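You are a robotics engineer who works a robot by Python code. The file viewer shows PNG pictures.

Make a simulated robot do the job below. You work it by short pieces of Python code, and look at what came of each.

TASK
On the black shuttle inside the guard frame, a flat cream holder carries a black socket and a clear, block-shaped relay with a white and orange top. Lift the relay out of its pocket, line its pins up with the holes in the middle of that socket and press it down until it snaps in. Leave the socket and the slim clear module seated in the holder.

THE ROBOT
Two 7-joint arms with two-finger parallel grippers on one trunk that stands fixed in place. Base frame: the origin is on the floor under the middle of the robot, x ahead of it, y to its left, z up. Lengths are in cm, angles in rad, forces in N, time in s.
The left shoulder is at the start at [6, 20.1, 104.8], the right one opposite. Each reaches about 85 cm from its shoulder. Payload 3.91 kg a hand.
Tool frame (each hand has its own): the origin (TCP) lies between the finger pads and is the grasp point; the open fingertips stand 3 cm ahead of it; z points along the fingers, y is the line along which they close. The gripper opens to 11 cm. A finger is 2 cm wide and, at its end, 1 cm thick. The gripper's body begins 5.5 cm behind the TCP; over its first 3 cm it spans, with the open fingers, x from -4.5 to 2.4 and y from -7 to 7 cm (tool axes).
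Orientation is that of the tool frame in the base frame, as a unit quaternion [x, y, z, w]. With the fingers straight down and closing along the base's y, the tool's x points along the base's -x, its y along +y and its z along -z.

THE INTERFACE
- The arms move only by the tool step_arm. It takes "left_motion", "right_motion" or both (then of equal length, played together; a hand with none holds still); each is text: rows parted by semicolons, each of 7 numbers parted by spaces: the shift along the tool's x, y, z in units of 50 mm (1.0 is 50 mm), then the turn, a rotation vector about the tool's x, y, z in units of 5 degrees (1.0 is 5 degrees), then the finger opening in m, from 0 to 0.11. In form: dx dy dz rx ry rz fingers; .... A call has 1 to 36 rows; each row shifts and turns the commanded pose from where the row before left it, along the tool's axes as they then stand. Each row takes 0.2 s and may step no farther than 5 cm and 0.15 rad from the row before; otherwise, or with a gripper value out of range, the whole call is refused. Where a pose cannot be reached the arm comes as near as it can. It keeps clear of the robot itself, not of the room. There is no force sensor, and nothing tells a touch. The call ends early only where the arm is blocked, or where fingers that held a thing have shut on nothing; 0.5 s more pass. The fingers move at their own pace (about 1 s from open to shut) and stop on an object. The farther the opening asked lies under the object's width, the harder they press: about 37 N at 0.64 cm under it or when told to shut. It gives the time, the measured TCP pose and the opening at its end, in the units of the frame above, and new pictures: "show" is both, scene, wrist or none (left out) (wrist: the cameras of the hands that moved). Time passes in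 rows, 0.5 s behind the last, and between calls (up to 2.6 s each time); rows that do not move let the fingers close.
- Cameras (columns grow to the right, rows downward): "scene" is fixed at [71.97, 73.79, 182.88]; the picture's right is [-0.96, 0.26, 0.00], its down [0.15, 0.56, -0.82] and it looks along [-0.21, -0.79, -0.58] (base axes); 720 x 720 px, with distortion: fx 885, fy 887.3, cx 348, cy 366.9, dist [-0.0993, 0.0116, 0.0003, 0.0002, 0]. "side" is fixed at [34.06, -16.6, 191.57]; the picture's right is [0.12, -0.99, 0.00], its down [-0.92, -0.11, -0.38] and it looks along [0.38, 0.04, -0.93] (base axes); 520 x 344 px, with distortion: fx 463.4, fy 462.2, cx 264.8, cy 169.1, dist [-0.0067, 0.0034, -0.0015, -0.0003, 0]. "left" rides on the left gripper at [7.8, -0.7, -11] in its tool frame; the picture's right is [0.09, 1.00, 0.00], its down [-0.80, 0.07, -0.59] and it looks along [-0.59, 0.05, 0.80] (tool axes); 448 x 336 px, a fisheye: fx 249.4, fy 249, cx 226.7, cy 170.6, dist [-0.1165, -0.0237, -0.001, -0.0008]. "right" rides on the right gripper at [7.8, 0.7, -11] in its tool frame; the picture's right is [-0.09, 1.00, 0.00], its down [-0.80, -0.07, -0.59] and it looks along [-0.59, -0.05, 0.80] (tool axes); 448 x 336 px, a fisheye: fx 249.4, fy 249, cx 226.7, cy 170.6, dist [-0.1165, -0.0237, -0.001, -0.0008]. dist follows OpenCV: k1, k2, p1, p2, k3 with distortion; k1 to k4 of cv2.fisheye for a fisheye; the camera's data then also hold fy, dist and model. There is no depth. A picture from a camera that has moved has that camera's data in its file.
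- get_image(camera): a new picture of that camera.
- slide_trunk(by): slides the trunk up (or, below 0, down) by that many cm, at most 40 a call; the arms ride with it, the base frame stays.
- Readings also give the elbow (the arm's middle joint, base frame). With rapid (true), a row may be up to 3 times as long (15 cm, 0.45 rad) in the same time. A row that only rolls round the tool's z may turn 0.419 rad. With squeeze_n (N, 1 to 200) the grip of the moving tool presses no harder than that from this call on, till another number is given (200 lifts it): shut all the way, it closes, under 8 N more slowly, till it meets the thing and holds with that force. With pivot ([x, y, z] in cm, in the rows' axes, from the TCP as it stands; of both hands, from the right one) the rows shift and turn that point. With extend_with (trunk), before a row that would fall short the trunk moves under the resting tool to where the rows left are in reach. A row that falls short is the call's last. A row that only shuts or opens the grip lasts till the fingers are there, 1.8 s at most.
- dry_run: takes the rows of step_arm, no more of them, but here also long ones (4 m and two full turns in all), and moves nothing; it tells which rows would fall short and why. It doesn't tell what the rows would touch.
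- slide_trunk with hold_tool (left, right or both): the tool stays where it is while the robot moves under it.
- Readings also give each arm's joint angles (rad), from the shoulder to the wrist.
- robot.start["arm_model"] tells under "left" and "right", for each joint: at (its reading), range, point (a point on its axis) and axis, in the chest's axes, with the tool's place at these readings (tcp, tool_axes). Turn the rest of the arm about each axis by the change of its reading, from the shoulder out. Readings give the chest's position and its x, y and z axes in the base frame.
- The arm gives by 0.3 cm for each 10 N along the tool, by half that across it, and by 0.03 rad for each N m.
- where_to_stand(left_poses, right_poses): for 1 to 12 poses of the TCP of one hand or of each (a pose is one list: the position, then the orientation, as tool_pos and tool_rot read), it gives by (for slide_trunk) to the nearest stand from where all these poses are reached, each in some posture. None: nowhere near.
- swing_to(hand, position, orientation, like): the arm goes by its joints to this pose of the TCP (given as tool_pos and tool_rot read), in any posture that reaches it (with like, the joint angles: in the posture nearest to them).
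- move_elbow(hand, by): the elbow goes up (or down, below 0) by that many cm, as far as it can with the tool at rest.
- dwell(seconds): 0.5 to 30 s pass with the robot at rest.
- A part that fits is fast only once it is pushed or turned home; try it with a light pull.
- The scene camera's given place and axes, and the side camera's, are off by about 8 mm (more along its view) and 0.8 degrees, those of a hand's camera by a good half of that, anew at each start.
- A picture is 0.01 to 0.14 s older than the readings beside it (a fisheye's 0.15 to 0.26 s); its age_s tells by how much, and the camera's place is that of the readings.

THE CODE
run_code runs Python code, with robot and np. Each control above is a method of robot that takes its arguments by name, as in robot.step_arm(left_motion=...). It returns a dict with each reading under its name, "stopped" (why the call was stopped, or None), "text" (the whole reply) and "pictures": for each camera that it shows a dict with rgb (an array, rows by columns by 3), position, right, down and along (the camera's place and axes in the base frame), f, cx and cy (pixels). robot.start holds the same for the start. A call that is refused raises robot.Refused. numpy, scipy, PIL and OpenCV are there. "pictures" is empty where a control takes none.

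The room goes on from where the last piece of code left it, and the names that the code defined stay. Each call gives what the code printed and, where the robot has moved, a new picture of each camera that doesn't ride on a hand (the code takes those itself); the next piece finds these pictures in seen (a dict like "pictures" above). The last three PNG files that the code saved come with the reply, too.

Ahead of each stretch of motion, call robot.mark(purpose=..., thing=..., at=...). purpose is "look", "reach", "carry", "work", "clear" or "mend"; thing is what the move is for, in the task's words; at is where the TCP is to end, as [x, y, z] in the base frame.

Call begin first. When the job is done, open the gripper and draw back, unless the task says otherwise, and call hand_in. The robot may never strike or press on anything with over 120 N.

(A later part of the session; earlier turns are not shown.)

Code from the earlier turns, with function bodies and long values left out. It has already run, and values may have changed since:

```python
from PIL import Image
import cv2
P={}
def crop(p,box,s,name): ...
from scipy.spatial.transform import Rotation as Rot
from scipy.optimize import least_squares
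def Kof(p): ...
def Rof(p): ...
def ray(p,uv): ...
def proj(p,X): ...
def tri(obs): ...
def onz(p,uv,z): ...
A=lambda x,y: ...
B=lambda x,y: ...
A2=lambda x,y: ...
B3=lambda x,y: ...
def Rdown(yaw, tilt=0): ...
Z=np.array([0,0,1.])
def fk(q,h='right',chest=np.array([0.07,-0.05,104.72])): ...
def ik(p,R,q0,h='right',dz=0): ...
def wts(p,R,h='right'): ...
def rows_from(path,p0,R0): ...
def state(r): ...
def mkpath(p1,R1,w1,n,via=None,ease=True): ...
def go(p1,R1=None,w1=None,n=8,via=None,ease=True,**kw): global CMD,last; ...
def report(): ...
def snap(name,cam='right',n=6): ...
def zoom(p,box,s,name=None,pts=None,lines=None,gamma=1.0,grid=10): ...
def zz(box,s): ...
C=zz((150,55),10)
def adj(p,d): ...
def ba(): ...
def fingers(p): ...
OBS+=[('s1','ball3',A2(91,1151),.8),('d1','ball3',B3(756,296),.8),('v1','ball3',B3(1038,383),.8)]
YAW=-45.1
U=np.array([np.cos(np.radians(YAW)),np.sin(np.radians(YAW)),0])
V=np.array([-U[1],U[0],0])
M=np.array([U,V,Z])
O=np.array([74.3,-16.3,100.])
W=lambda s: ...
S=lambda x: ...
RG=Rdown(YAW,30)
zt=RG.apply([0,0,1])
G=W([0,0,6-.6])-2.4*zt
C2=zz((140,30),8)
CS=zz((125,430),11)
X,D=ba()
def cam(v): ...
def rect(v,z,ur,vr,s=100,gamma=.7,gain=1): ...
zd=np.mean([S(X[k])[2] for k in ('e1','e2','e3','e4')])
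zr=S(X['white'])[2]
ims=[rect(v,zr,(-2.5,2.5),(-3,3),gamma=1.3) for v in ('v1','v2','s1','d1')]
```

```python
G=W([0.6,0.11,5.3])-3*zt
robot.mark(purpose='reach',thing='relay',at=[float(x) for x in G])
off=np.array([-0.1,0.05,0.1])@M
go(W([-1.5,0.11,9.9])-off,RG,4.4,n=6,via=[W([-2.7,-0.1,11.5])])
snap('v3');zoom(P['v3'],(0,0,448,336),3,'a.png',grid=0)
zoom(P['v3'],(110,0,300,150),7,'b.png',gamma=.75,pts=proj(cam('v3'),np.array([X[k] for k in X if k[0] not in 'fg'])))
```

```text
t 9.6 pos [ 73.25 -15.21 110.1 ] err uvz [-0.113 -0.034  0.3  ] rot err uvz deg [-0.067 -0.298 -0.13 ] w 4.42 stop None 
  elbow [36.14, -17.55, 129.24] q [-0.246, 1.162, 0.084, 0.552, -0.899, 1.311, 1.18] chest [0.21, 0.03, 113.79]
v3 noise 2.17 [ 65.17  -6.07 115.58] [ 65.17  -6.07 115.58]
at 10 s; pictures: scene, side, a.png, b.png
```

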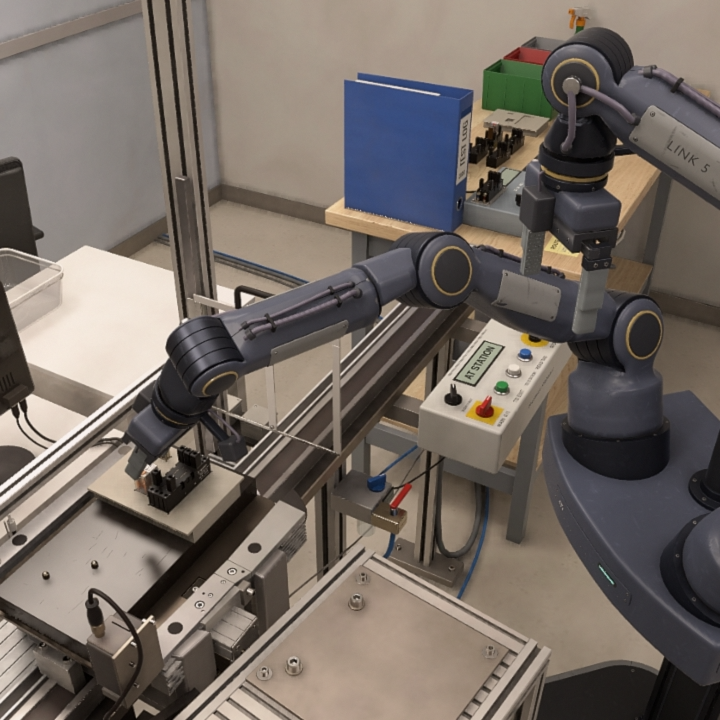

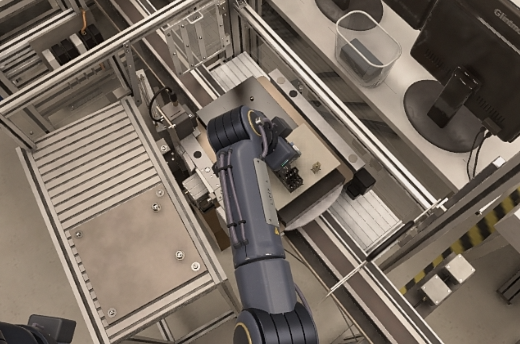

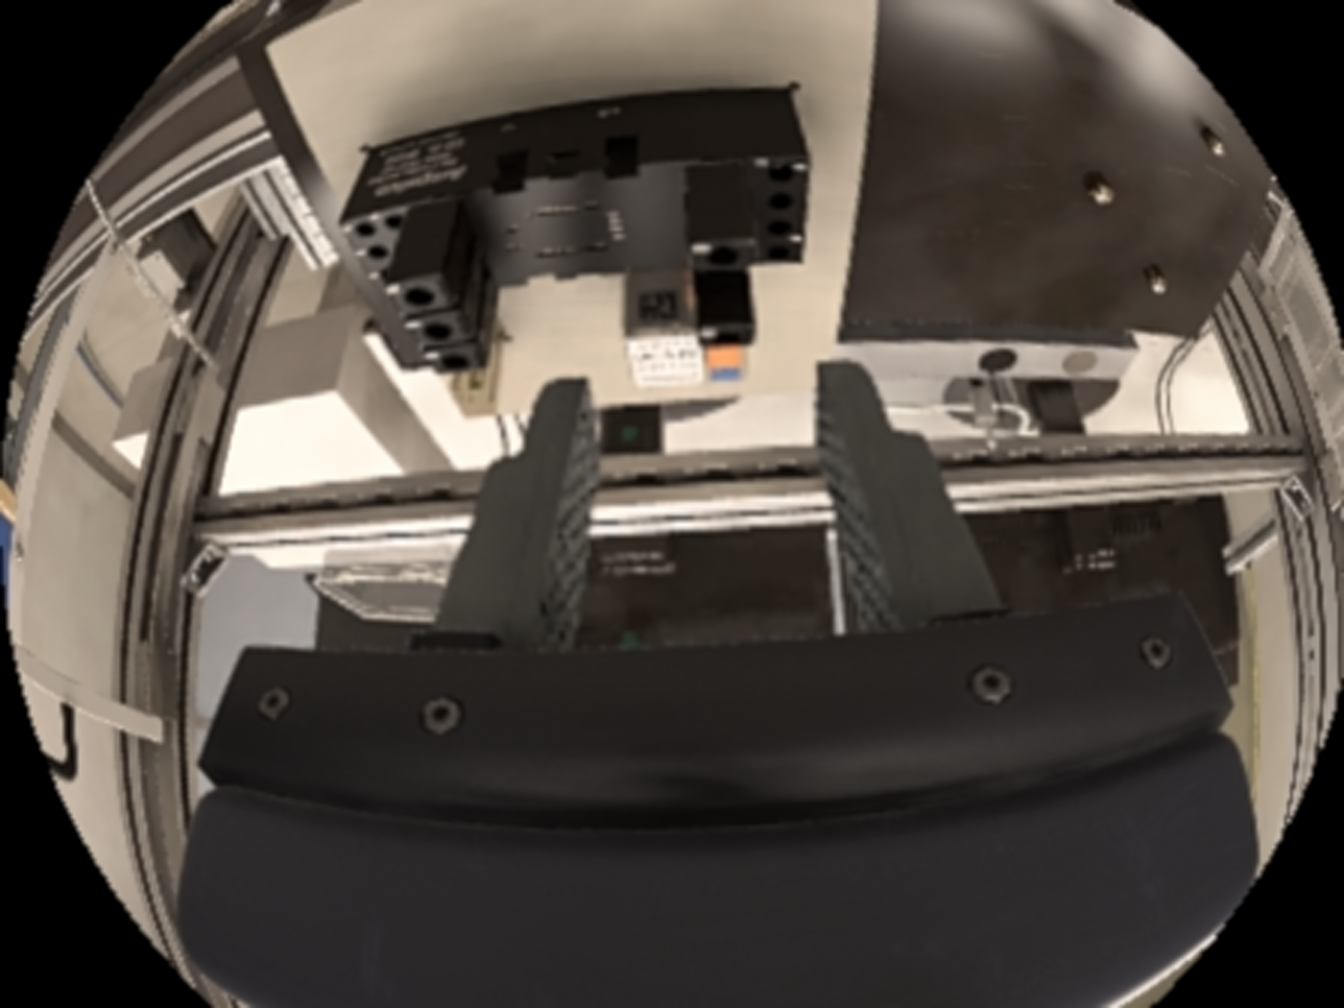

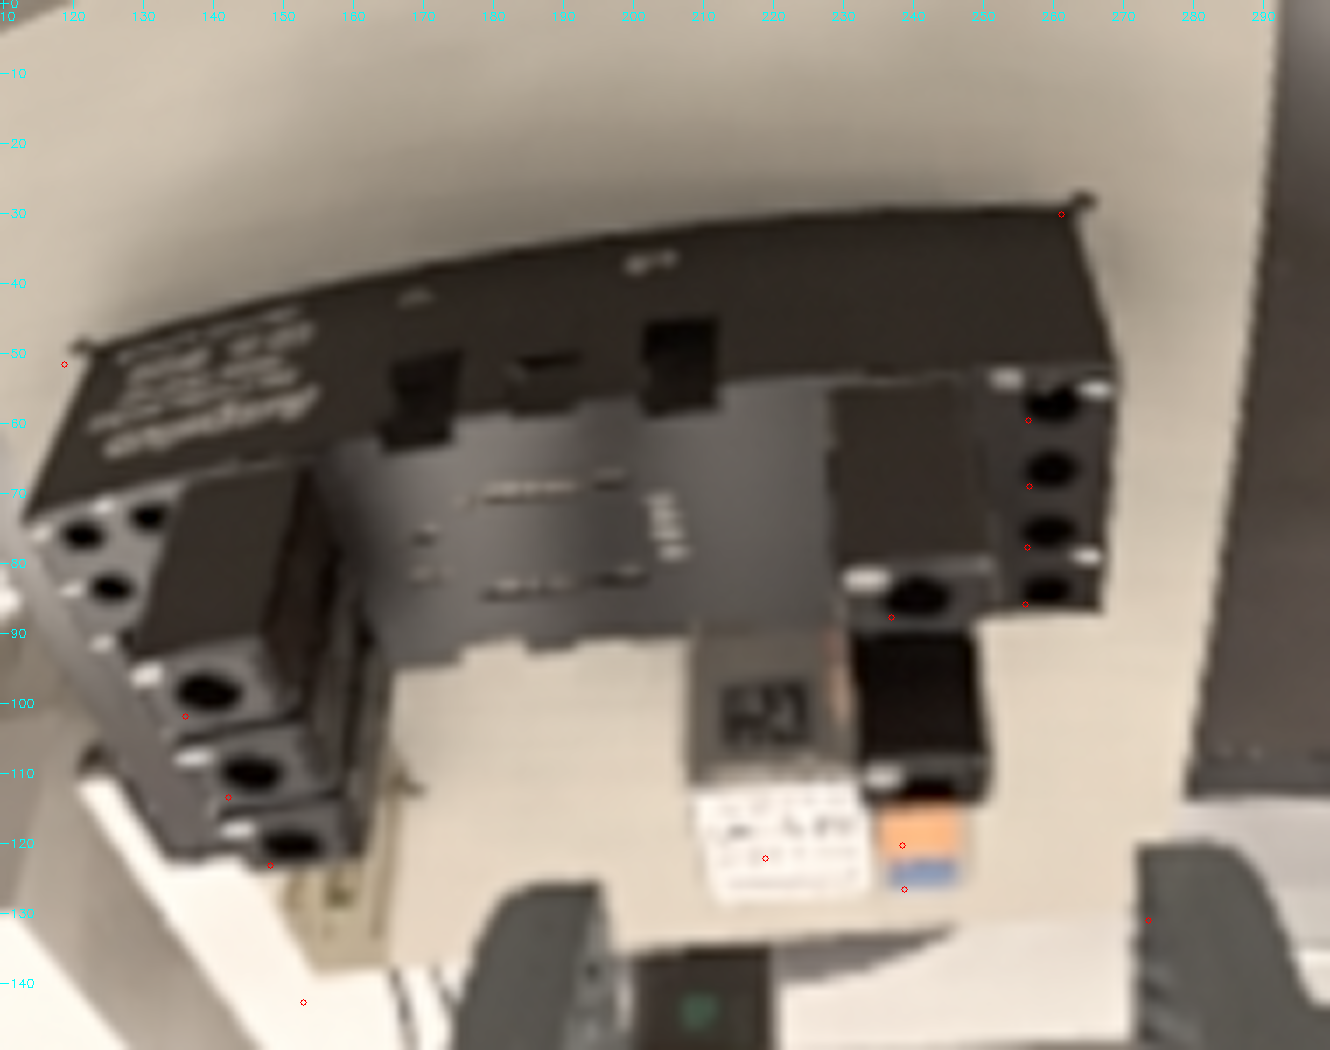

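```python
C3=zz((110,0),7)
OBS=[o for o in OBS if o[1] not in('f3','f4')]
for k,a in {'h3':B3(265,47),'blue':C3(922,873),'white':C3(783,843),'sockc1':C3(1083,202),'sockc2':C3(84,348),'ball':B3(1099,189),'ball2':B3(1213,142),'ball3':B3(1155,280),
 'e1':C3(1052,403),'e2':C3(1052,469),'e3':C3(1050,531),'e4':C3(1047,590),'f1':C3(83,535),'f2':C3(112,588),'g1':C3(152,517),'t1':C3(208,692),'t2':C3(250,773),'t3':C3(289,845),'tb':C3(917,597)}.items(): OBS.append(('v3',k,a,.4 if 'ball' not in k else 1))
a=[zoom(P[v],b,10,gamma=.7) for v,b in (('v3',(165,115,215,175)),('v3',(260,110,310,170)),('v2',(165,115,215,175)),('v2',(260,110,310,170)))]
Image.fromarray(np.vstack([np.hstack(a[:2]),np.hstack(a[2:])])).save('a.png')
a=[zoom(P['v3'],(x-12,y-12,x+12,y+12),14,gamma=.5,grid=5) for x,y in ((91,234),(147,238),(330,228),(385,217))]
Image.fromarray(np.hstack(a)).save('b.png')
snap('s3','scene');snap('d3','side')
Image.fromarray(np.hstack([zoom(P['s3'],(110,430,190,510),10,gamma=.7),zoom(P['d3'],(255,120,335,200),10,gamma=.7)])).save('c.png')
```

```text
s3 noise 0.66 [ 71.97  73.79 182.88] [ 71.97  73.79 182.88]
d3 noise 0.66 [ 34.06 -16.6  191.57] [ 34.06 -16.6  191.57]
at 10 s; pictures: a.png, b.png, c.png
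```

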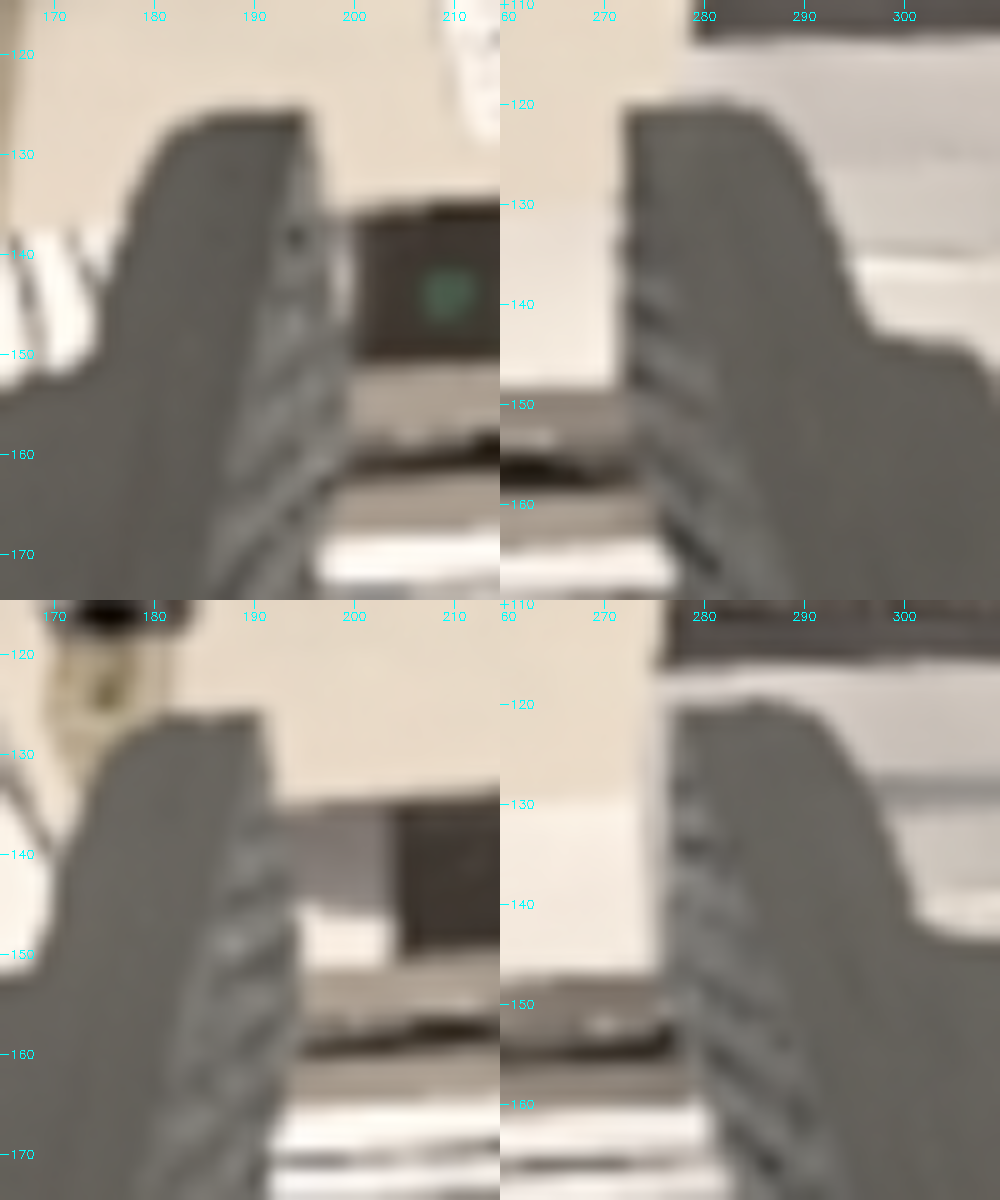

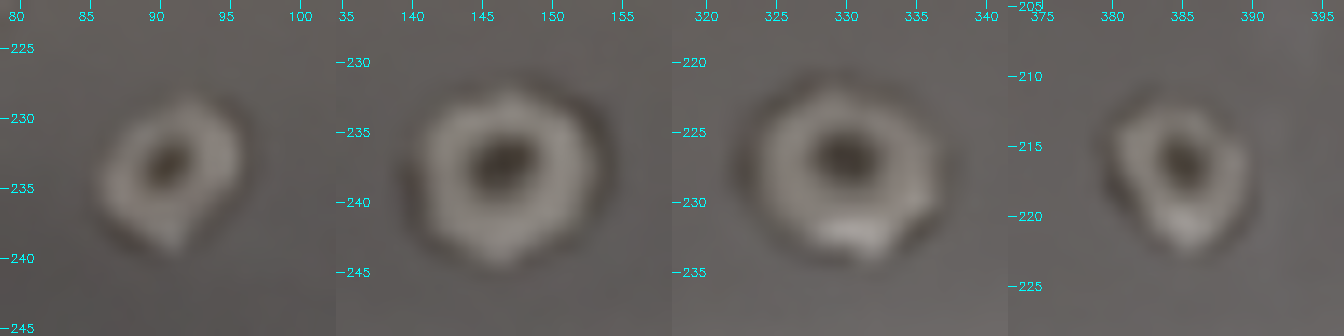

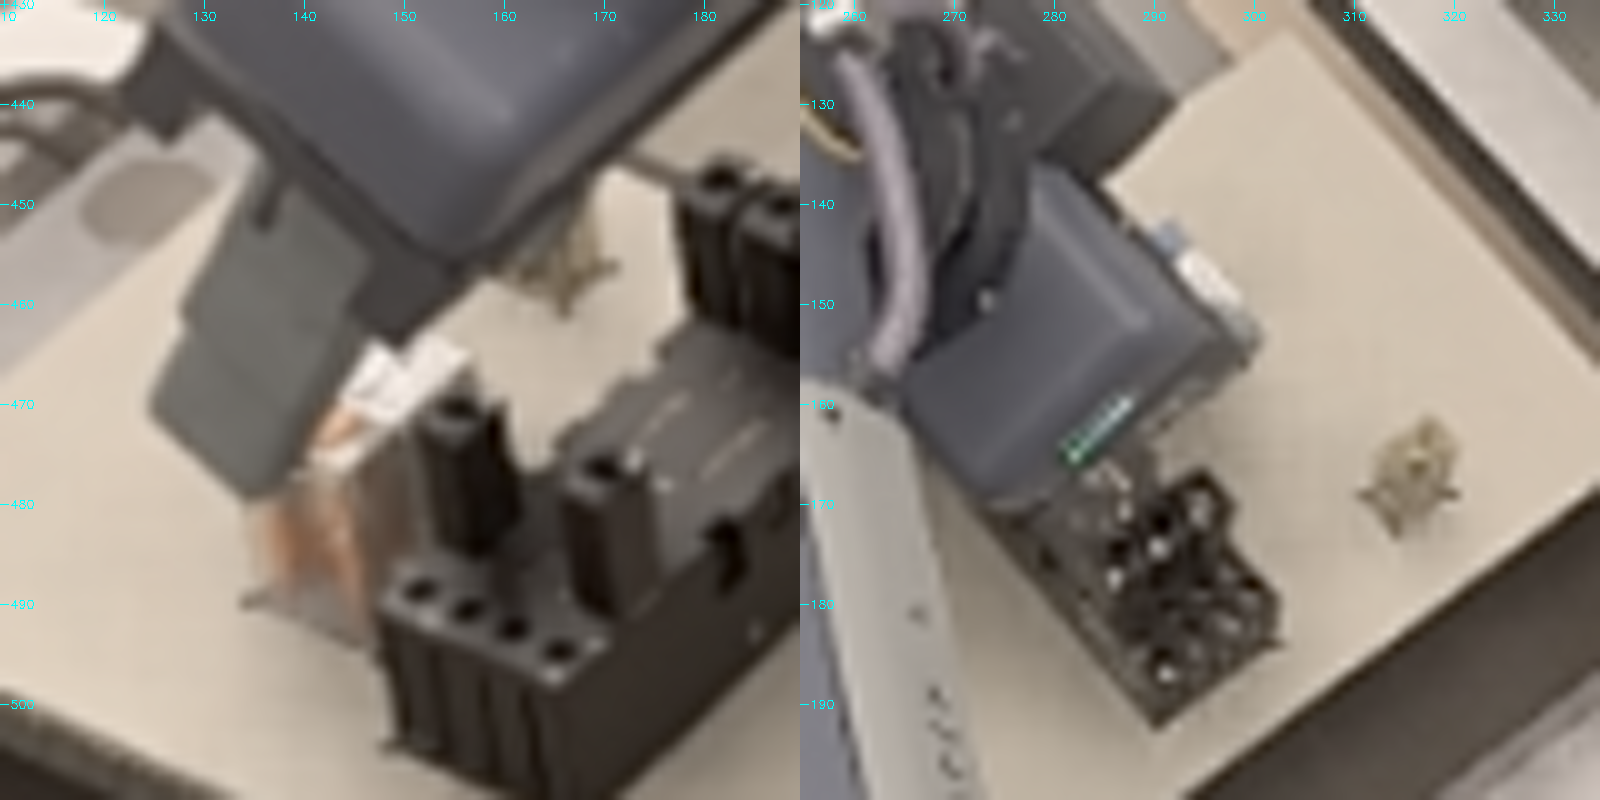

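```python
for v in ('v1','v2','v3'):
    p=P[v];print(p['tR'].inv().apply(p['position']-p['tp']),p['tR'].inv().apply(Rof(p)).ravel())
cp=np.mean([P[v]['tR'].inv().apply(P[v]['position']-P[v]['tp']) for v in ('v1','v2','v3')],0)
cR=np.mean([P[v]['tR'].inv().apply(Rof(P[v])) for v in ('v1','v2','v3')],0)
CT={k:P['v3'][k] for k in ('f','fy','cx','cy','dist','model')};CT.update(position=cp,right=cR[0],down=cR[1],along=cR[2])
TIPS=[(4.42,-1,(195.3,125.5)),(4.42,1,(271.9,120.3)),(5.0,-1,(190.6,125.8)),(5.0,1,(276.6,119.9)),(10.98,-1,(147,131)),(10.98,1,(321.5,117.8))]
SCR=[(90.6,233.3),(146.5,237.3),(329.9,227.0),(385.0,216.3)]
def handcam(ct,tp,tR,p=None):
    q=dict(p or ct);q['position']=tp+tR.apply(ct['position']);q['right'],q['down'],q['along']=tR.apply(Rof(ct));q['tp']=tp;q['tR']=tR;return q
def ba2(verbose=True):
    global X,CAMS,CTA,TP
    names=sorted({o[1] for o in OBS});vs=sorted({o[0] for o in OBS if o[0][0]=='v'})
    X0=np.array([X[n] if n in X else tri([(CAMS[o[0]],o[2]) for o in OBS if o[1]==n])[0] for n in names]);nv=len(vs)
    grp={v:([names.index(o[1]) for o in OBS if o[0]==v],np.array([o[2] for o in OBS if o[0]==v]),np.array([o[3] for o in OBS if o[0]==v])) for v in vs+['s1','d1']}
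    def un(x):
        ct=adj(CT,x[12:18]);cams={'s1':adj(P['s1'],x[:6]),'d1':adj(P['d1'],x[6:12])}
        for i,v in enumerate(vs):
            d=x[25+6*i:31+6*i];cams[v]=handcam(ct,P[v]['tp']+d[:3],Rot.from_rotvec(np.radians(d[3:]))*P[v]['tR'],P[v])
        return ct,cams,x[25+6*nv:].reshape(-1,3)
    def f(x):
        ct,cams,XX=un(x);t=x[18:25];g=lambda *n:S(XX[[names.index(k) for k in n]])
        r=[((proj(cams[v],XX[i])-u)/s[:,None]).ravel() for v,(i,u,s) in grp.items()]
        r+=[x[:6]/[.5,.5,.9,.5,.5,.5],x[6:12]/[.5,.5,.9,.5,.5,.5],x[12:18]/[.27,.27,.4,.27,.27,.27],(x[25:25+6*nv].reshape(-1,6)/[.07,.07,.07,.15,.15,.15]).ravel()]
        r.append(((proj(ct,[[t[0],s*(w/2+t[1]),t[2]] for w,s,u in TIPS])-[u for w,s,u in TIPS])/np.array([.4 if w<10 else 1.5 for w,s,u in TIPS])[:,None]).ravel())
        r.append(((proj(ct,[[t[3],y,t[4]] for y in (-t[5],-t[6],t[6],t[5])])-SCR)/.3).ravel())
        r.append((t-[1,.15,3,2.3,-6.3,4.5,2.7])/[.05,.15,.08,.3,1,2,2])
        for n,ax,s in ((('e1','e2','e3','e4','f1','f2','g1'),2,.02),(('t1','t2','t3','tb'),2,.03),(('h1','h2','h3','h4','sockc1','sockc2'),2,.03),(('f1','g1'),0,.03)):
            a=g(*n)[:,ax];r.append((a-a.mean())/s)
        return np.concatenate(r)
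    s=least_squares(f,np.r_[np.zeros(18),1,.15,3,2.3,-6.3,4.5,2.7,np.zeros(6*nv),X0.ravel()],loss='soft_l1',f_scale=2)
    CTA,CAMS,XX=un(s.x);X=dict(zip(names,XX));TP=s.x[18:25]
    print(s.cost,'\n',s.x[:18].reshape(3,6),'\n',TP,'\n',s.x[25:25+6*nv].reshape(-1,6))
    if verbose:
        for k in X: print(k,S(X[k]))
    for v in vs: print(v,'tcp',S(CAMS[v]['tp']),'cmd',S(P[v]['cmd'][0]),'rot vs cmd',M@np.degrees((CAMS[v]['tR']*P[v]['cmd'][1].inv()).as_rotvec()))
ba2()
def cam(v):
    if v in CAMS: return CAMS[v]
    q=dict(CAMS[v[0]+'1']);q['avg']=P[v]['avg'];q['rgb']=P[v]['rgb'];return q
zd=np.mean([S(X[k])[2] for k in ('e1','e2','e3','e4')]);print(zd)
ims=[rect(v,zd,(-6.5,-1.5),(-5,2),gain=1.6) for v in ('v3','v2','s3','d1')]
Image.fromarray(np.vstack([np.hstack(ims[:2]),np.hstack(ims[2:])])).save('a.png')
zr=S(X['white'])[2]
ims=[rect(v,zr,(-2.5,2.5),(-3,3),gamma=1.3) for v in ('v3','v2','s1','d1')]
Image.fromarray(np.vstack([np.hstack(ims[:2]),np.hstack(ims[2:])])).save('b.png')
def fbox(p):
    L=[]
    for s in (-1,1):
        for y in (s*(p['w']/2+TP[1]),s*(p['w']/2+TP[1]+.95)):
            c=np.array([[1,y,0],[1,y,3],[-1,y,3],[-1,y,0]]);c=np.vstack([np.linspace(c[i],c[i+1],10) for i in range(3)])
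            L.append(p['tR'].apply(c)+p['tp'])
    return L
zoom(P['s3'],(110,430,190,510),10,'c.png',gamma=.7,lines=[proj(cam('s3'),l) for l in fbox(cam('v3'))])
```

```text
[  7.599   0.545 -11.128] [-0.088  0.996 -0.    -0.801 -0.071 -0.595 -0.592 -0.052  0.804]
[  7.553   0.583 -10.829] [-0.088  0.996  0.002 -0.801 -0.069 -0.595 -0.593 -0.053  0.804]
[  7.751   0.694 -10.877] [-0.087  0.996 -0.003 -0.802 -0.072 -0.593 -0.591 -0.049  0.805]
21.229278481815633 
 [[ 0.129 -0.141  0.574  0.24   0.239  0.065]
 [-0.106 -0.073 -0.763  0.049 -0.379 -0.455]
 [-0.468  0.001  0.076 -0.177  0.089 -0.426]] 
 [ 1.007  0.186  2.992  2.118 -6.574  5.003  2.744] 
 [[ 0.027 -0.02   0.057 -0.001 -0.013 -0.042]
 [ 0.035 -0.016 -0.043 -0.039 -0.057 -0.031]
 [-0.061  0.039 -0.017  0.034  0.018  0.033]]
ball [-1.459 12.367  0.715]
ball2 [-5.586 16.659  0.821]
ball3 [ 2.565 16.808  0.653]
blue [0.859 0.502 5.98 ]
dot1 [-15.734  -1.51   -1.407]
dot2 [-14.882  13.764  -1.413]
e1 [-4.874  1.714  5.329]
e2 [-4.113  1.728  5.327]
e3 [-3.363  1.727  5.327]
e4 [-2.606  1.723  5.325]
f1 [-4.866 -6.366  5.327]
f2 [-4.117 -6.369  5.325]
g1 [-4.867 -5.68   5.325]
h1 [6.961 4.035 2.8  ]
h2 [-9.778  3.986  2.801]
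h3 [-9.703 -8.317  2.806]
h4 [ 7.105 -8.281  2.814]
orange [0.037 0.514 6.007]
sockc1 [-5.351  2.339  2.811]
sockc2 [-5.33  -6.983  2.802]
t1 [-4.772 -4.709  7.466]
t2 [-3.706 -4.729  7.466]
t3 [-2.69  -4.721  7.469]
tb [-4.871  0.505  7.459]
white [ 0.081 -0.819  6.027]
v1 tcp [-11.945  -0.242  16.937] cmd [-11.926  -0.376  16.928] rot vs cmd [-0.315 -0.089  0.241]
v2 tcp [-4.849 -0.441 12.877] cmd [-4.7   -0.5   12.678] rot vs cmd [ 0.159 -0.201  0.011]
v3 tcp [-1.584  0.01  10.083] cmd [-1.4   0.06  9.8 ] rot vs cmd [-0.055 -0.262 -0.097]
5.326944156862609
at 10 s; pictures: a.png, b.png, c.png
```

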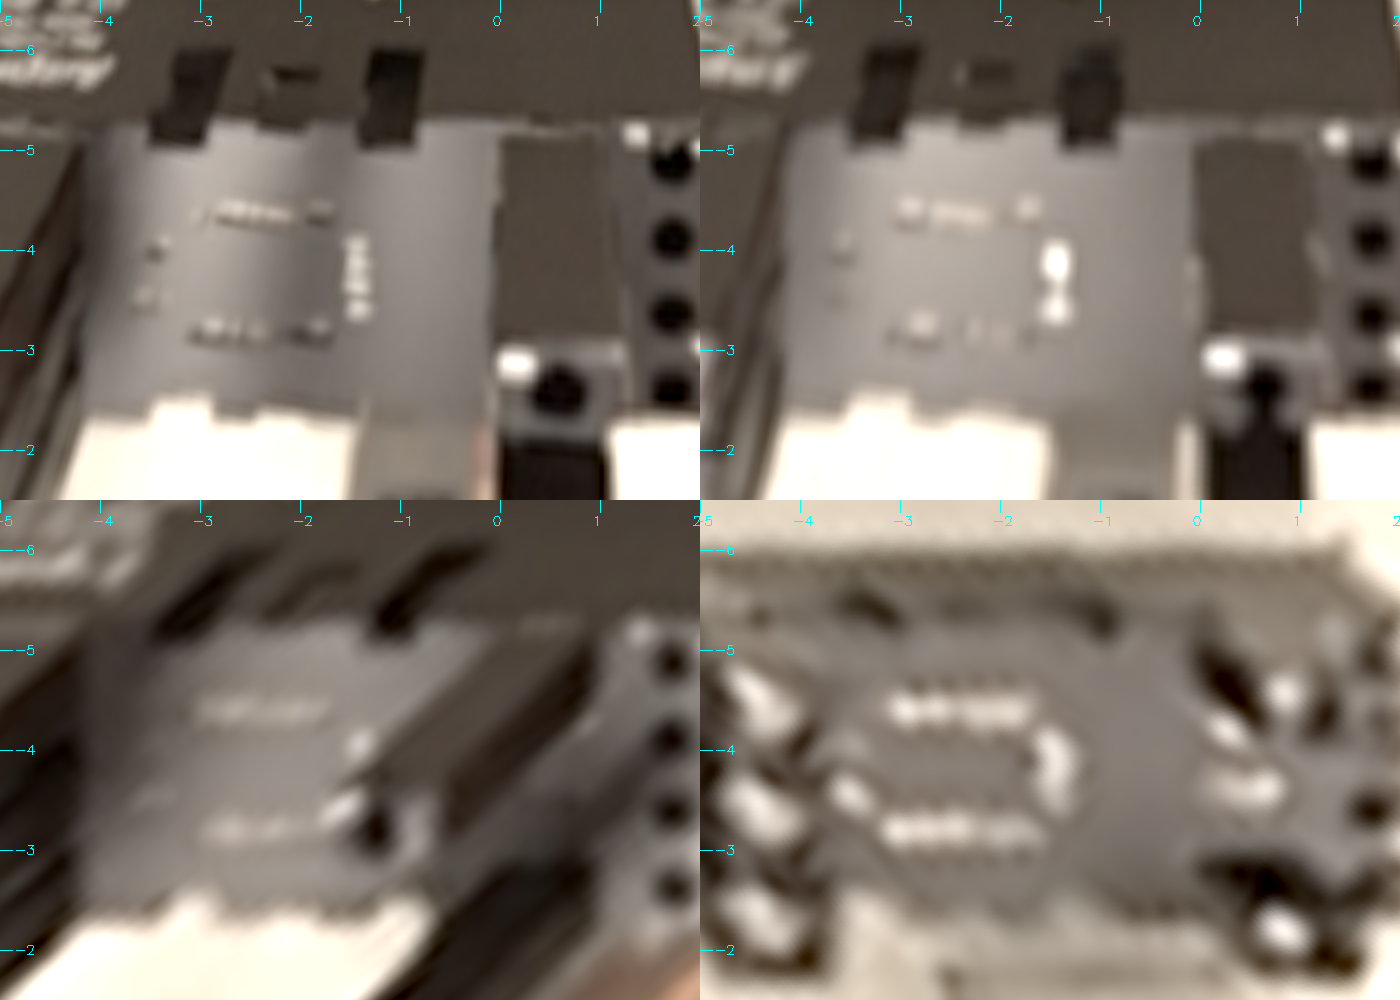

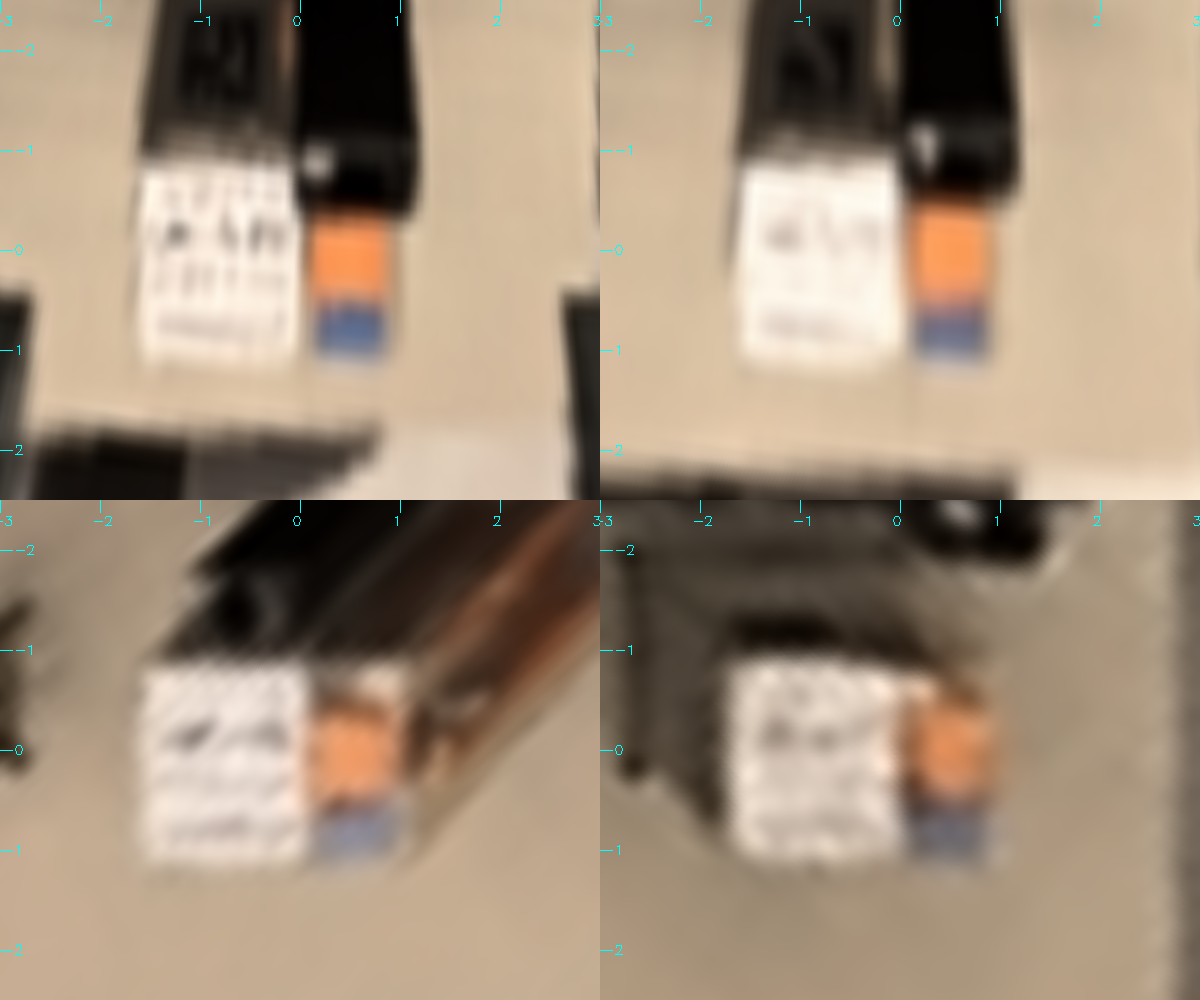

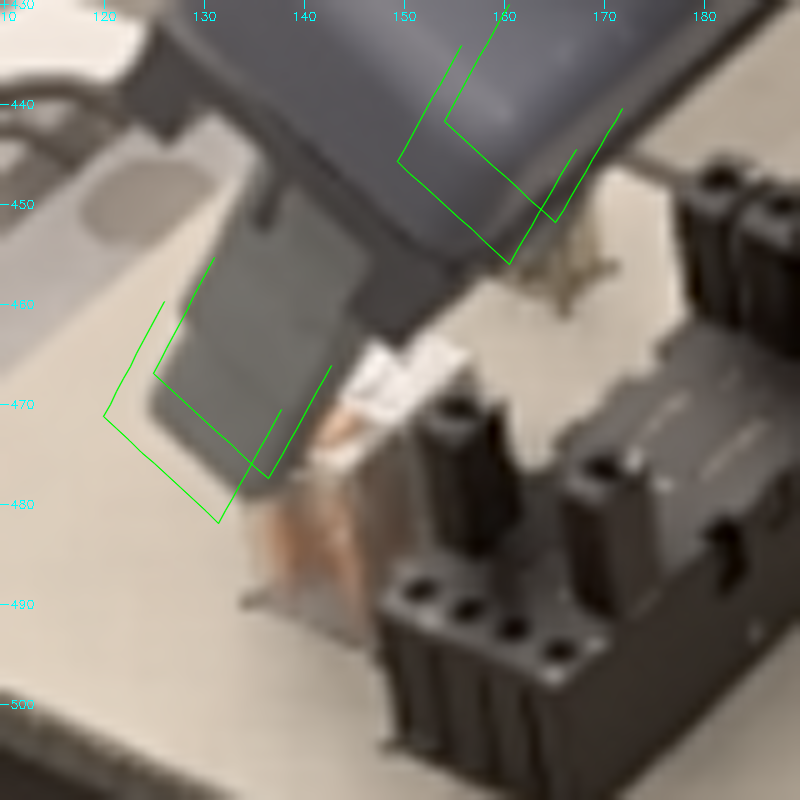

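```python
r=robot.get_image(camera='right');print(r['text'])
P['right']['avg']=P['right']['rgb'].astype(float)
a=[zoom(P[v],b,14,gamma=.7,grid=5) for v,b in (('v1',(165,115,200,150)),('v1',(272,108,307,143)),('right',(130,120,165,155)),('right',(310,105,345,140)))]
Image.fromarray(np.vstack([np.hstack(a[:2]),np.hstack(a[2:])])).save('a.png')
Image.fromarray(np.hstack([zoom(P['s3'],(115,445,155,490),18,gamma=.7,grid=5),zoom(P['s1'],(175,435,220,480),18,gamma=.7,grid=5,lines=[proj(cam('s1'),l) for l in fbox(cam('v1'))])])).save('b.png')
Image.fromarray(np.hstack([zoom(P['d3'],(275,130,315,175),18,gamma=.7,grid=5,lines=[proj(cam('d1'),l) for l in fbox(cam('v3'))]),zoom(P['d1'],(225,145,270,190),18,gamma=.7,grid=5,lines=[proj(cam('d1'),l) for l in fbox(cam('v1'))])])).save('c.png')
```

```text
taken
at 10 s; pictures: a.png, b.png, c.png
```

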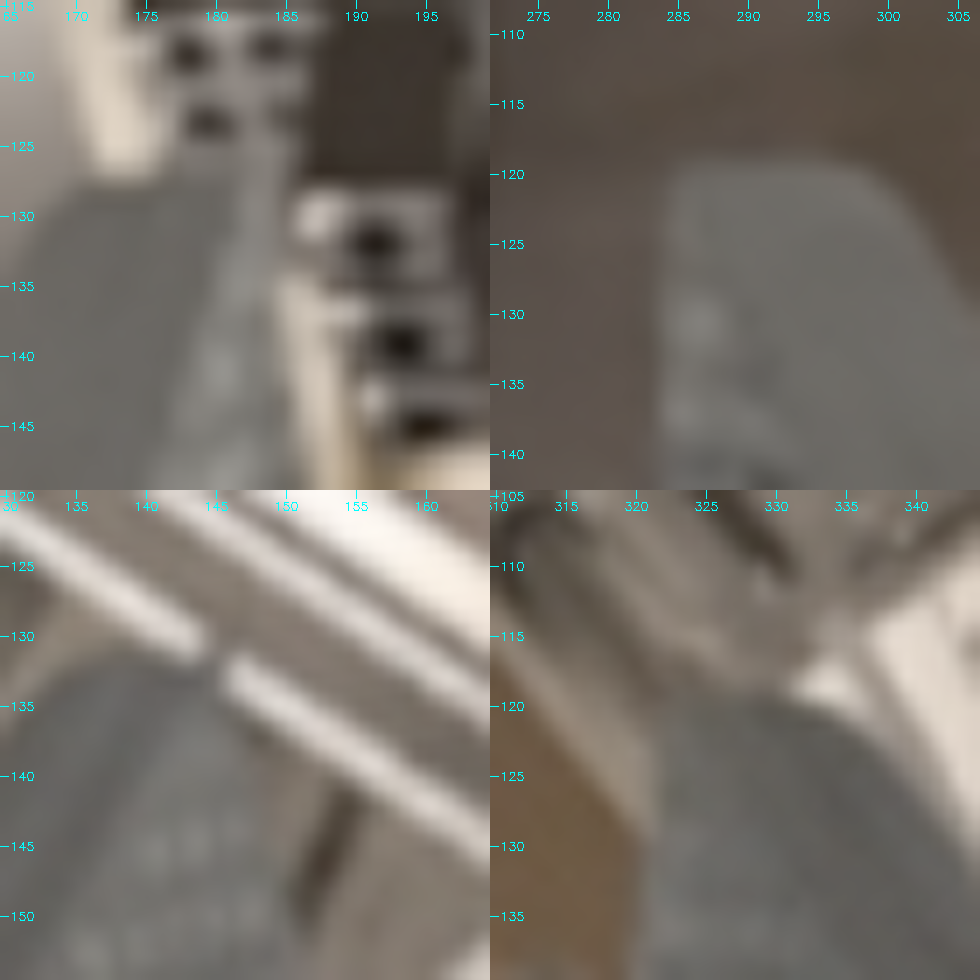

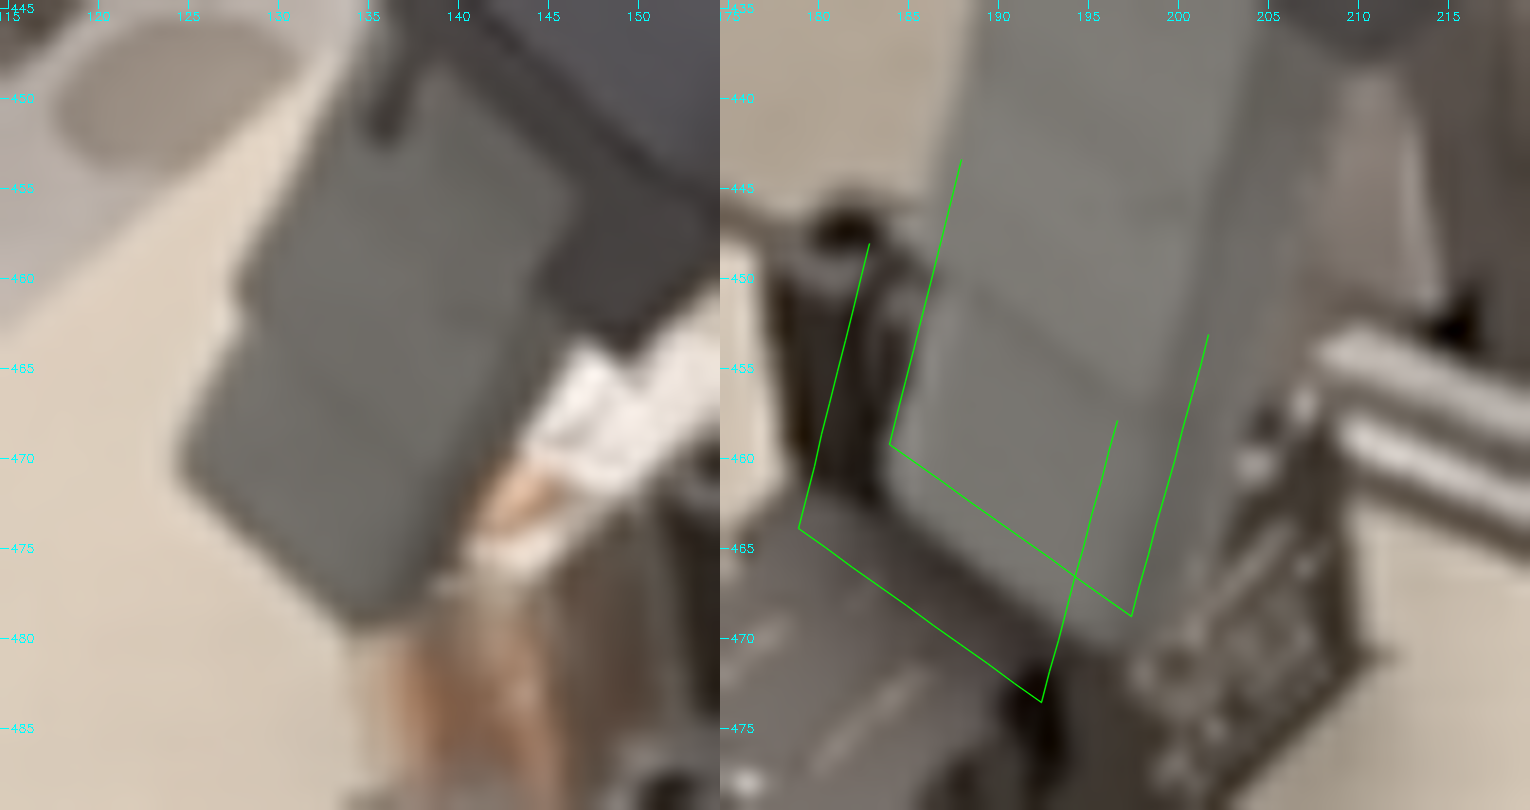

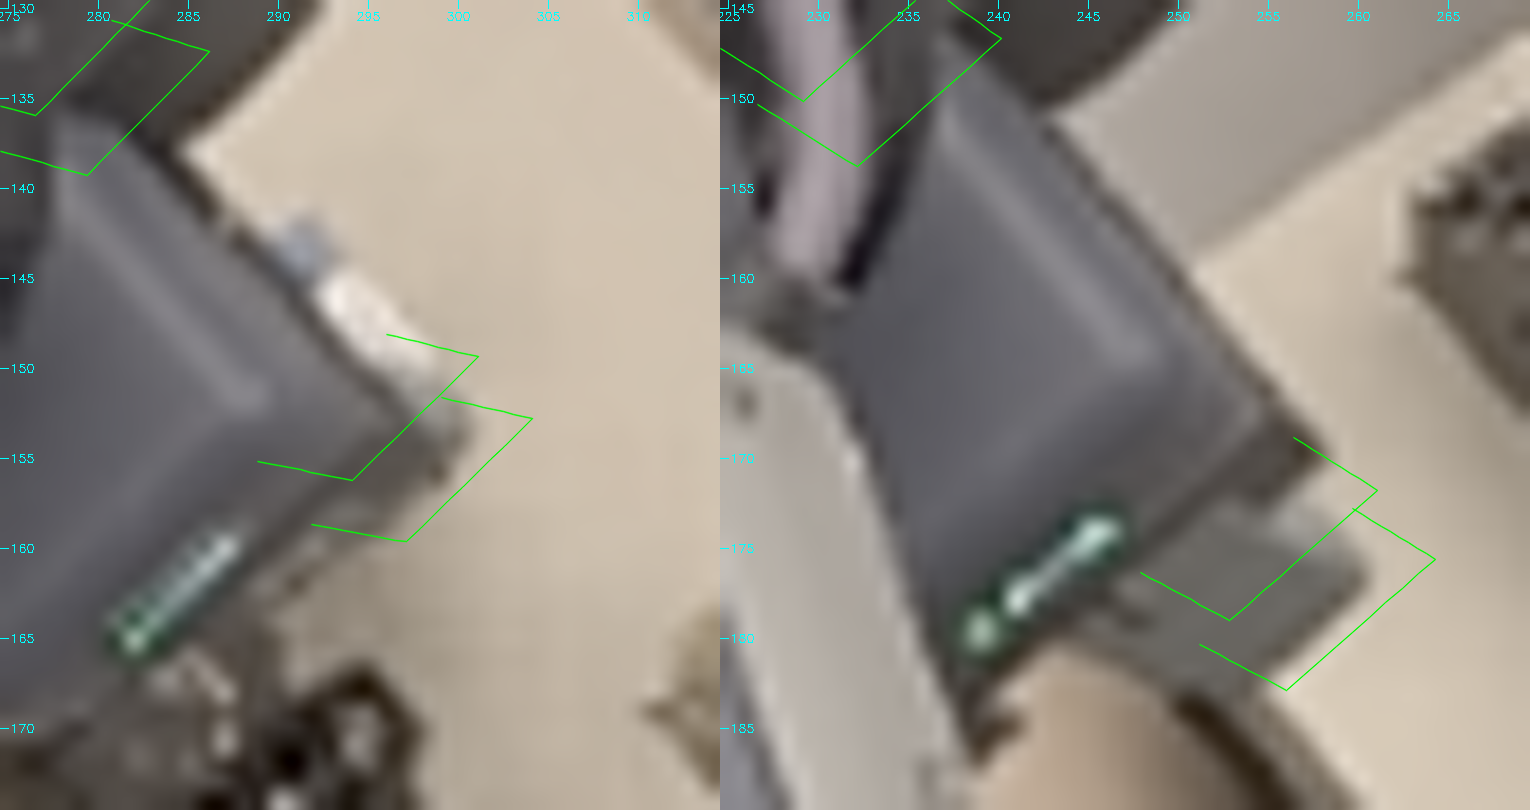

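```python
TIPS=[(4.42,-1,(195.3,125.5)),(4.42,1,(271.9,120.3)),(5.0,-1,(190.6,125.8)),(5.0,1,(276.6,119.9)),(6.0,1,(284.2,119.2)),(10.98,-1,(144.8,131)),(10.98,1,(321.7,118.7))]
CT['position']=np.array([7.8,.7,-11.])
for v in ('v1','v2','v3'):
    p=P[v]
    if 'tp0' not in p: p['tp0']=p['tp'];p['tp']=(p['tp']+p['position']-p['tR'].apply(CT['position']))/2
EDG=[('s1','v3',1,1,0,(143.7,468.5)),('s1','v3',1,1,0,(140.3,474)),('s1','v3',-1,1,1,(126.3,465.5)),('s1','v1',1,1,0,(203.5,458)),('s1','v1',-1,1,1,(184.3,458)),('d1','v1',-1,-1,0,(257.5,174)),('d1','v1',1,-1,1,(250,183.3))]
def ba2(verbose=True):
    global X,CAMS,CTA,TP
    names=sorted({o[1] for o in OBS});vs=sorted({o[0] for o in OBS if o[0][0]=='v'})
    X0=np.array([X[n] if n in X else tri([(CAMS[o[0]],o[2]) for o in OBS if o[1]==n])[0] for n in names]);nv=len(vs)
    grp={v:([names.index(o[1]) for o in OBS if o[0]==v],np.array([o[2] for o in OBS if o[0]==v]),np.array([o[3] for o in OBS if o[0]==v])) for v in vs+['s1','d1']}
    def un(x):
        ct=adj(CT,x[12:18]);cams={'s1':adj(P['s1'],x[:6]),'d1':adj(P['d1'],x[6:12])}
        for i,v in enumerate(vs):
            d=x[25+6*i:31+6*i];cams[v]=handcam(ct,P[v]['tp']+d[:3],Rot.from_rotvec(np.radians(d[3:]))*P[v]['tR'],P[v])
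        return ct,cams,x[25+6*nv:].reshape(-1,3)
    def edg(cams,t):
        r=[]
        for c,v,sx,sy,outer,u in EDG:
            h=cams[v];y=sy*(h['w']/2+t[1]+outer*.9);a,b=proj(cams[c],h['tR'].apply([[sx*t[0],y,1],[sx*t[0],y,3]])+h['tp']);d=(b-a)/np.linalg.norm(b-a)
            r.append((d[0]*(u[1]-a[1])-d[1]*(u[0]-a[0]))/(.9 if outer else .5))
        return np.array(r)
    def f(x):
        ct,cams,XX=un(x);t=x[18:25];g=lambda *n:S(XX[[names.index(k) for k in n]])
        r=[((proj(cams[v],XX[i])-u)/s[:,None]).ravel() for v,(i,u,s) in grp.items()]
        r+=[x[:6]/[.5,.5,.9,.5,.5,.5],x[6:12]/[.5,.5,.9,.5,.5,.5],x[12:18]/[.27,.27,.5,.27,.27,.27],(x[25:25+6*nv].reshape(-1,6)/[.07,.07,.07,.15,.15,.15]).ravel()]
        r.append(((proj(ct,[[t[0],s*(w/2+t[1]),t[2]] for w,s,u in TIPS])-[u for w,s,u in TIPS])/np.array([.4 if w<10 else .6 for w,s,u in TIPS])[:,None]).ravel())
        r.append(((proj(ct,[[t[3],y,t[4]] for y in (-t[5],-t[6],t[6],t[5])])-SCR)/.3).ravel())
        r.append((t-[1,.1,3,2.3,-6.3,4.5,2.7])/[.05,.15,.08,.3,1,2,2]);r.append(edg(cams,t))
        for n,ax,s in ((('e1','e2','e3','e4','f1','f2','g1'),2,.02),(('t1','t2','t3','tb'),2,.03),(('h1','h2','h3','h4','sockc1','sockc2'),2,.03),(('f1','g1'),0,.03)):
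            a=g(*n)[:,ax];r.append((a-a.mean())/s)
        return np.concatenate(r)
    s=least_squares(f,np.r_[np.zeros(18),1,.15,3,2.3,-6.3,4.5,2.7,np.zeros(6*nv),X0.ravel()],loss='soft_l1',f_scale=2)
    CTA,CAMS,XX=un(s.x);X=dict(zip(names,XX));TP=s.x[18:25]
    print(s.cost,'\n',s.x[:18].reshape(3,6),'\n',TP,'\n',s.x[25:25+6*nv].reshape(-1,6),edg(CAMS,TP))
    if verbose:
        for k in X: print(k,S(X[k]))
    for v in vs: print(v,'tcp',S(CAMS[v]['tp']),'cmd',S(P[v]['cmd'][0]),'rot vs cmd',M@np.degrees((CAMS[v]['tR']*P[v]['cmd'][1].inv()).as_rotvec()))
ba2()
zd=np.mean([S(X[k])[2] for k in ('e1','e2','e3','e4')]);zr=S(X['white'])[2]
ims=[rect(v,zr,(-2.5,2.5),(-3,3),gamma=1.3) for v in ('v3','v2','s1','d1')]
Image.fromarray(np.vstack([np.hstack(ims[:2]),np.hstack(ims[2:])])).save('b.png')
ims=[rect(v,S(X['h1'])[2],(-3,3),(-3,3),gamma=1.) for v in ('s1','d1')]
Image.fromarray(np.hstack(ims)).save('a.png')
```

```text
30.388999762585662 
 [[ 0.009 -0.099  0.582  0.243  0.09   0.139]
 [ 0.392 -0.698 -0.837 -0.178 -0.361 -0.446]
 [-0.543  0.01   0.736 -0.418  0.187 -0.399]] 
 [ 0.948  0.102  2.985  2.126 -6.322  4.775  2.619] 
 [[ 0.02   0.007  0.034 -0.029 -0.086 -0.024]
 [ 0.012  0.024 -0.04  -0.009 -0.051 -0.035]
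 [-0.041 -0.022 -0.002  0.029  0.016  0.02 ]] [ 0.266  0.853  0.179 -0.356  0.138  2.149  1.28 ]
ball [-0.804 12.404  0.383]
ball2 [-4.94  16.733  0.456]
ball3 [ 3.232 16.87   0.343]
blue [1.538 0.479 5.66 ]
dot1 [-15.143  -1.546  -1.785]
dot2 [-14.298  13.794  -1.784]
e1 [-4.243  1.691  4.995]
e2 [-3.475  1.707  4.993]
e3 [-2.718  1.706  4.993]
e4 [-1.955  1.703  4.992]
f1 [-4.233 -6.428  4.993]
f2 [-3.477 -6.432  4.991]
g1 [-4.234 -5.739  4.991]
h1 [7.682 4.022 2.448]
h2 [-9.165  3.97   2.448]
h3 [-9.083 -8.38   2.454]
h4 [ 7.846 -8.35   2.463]
orange [0.712 0.49  5.682]
sockc1 [-4.709  2.321  2.459]
sockc2 [-4.683 -7.046  2.449]
t1 [-4.134 -4.772  7.129]
t2 [-3.056 -4.792  7.129]
t3 [-2.03  -4.786  7.134]
tb [-4.236  0.474  7.124]
white [ 0.757 -0.852  5.702]
v1 tcp [-11.895  -0.305  17.008] cmd [-11.926  -0.376  16.928] rot vs cmd [-0.284 -0.16   0.259]
v2 tcp [-4.745 -0.487 12.862] cmd [-4.7   -0.5   12.678] rot vs cmd [ 0.175 -0.175  0.007]
v3 tcp [-1.474 -0.022 10.057] cmd [-1.4   0.06  9.8 ] rot vs cmd [-0.058 -0.267 -0.11 ]
at 10 s; pictures: b.png, a.png
```

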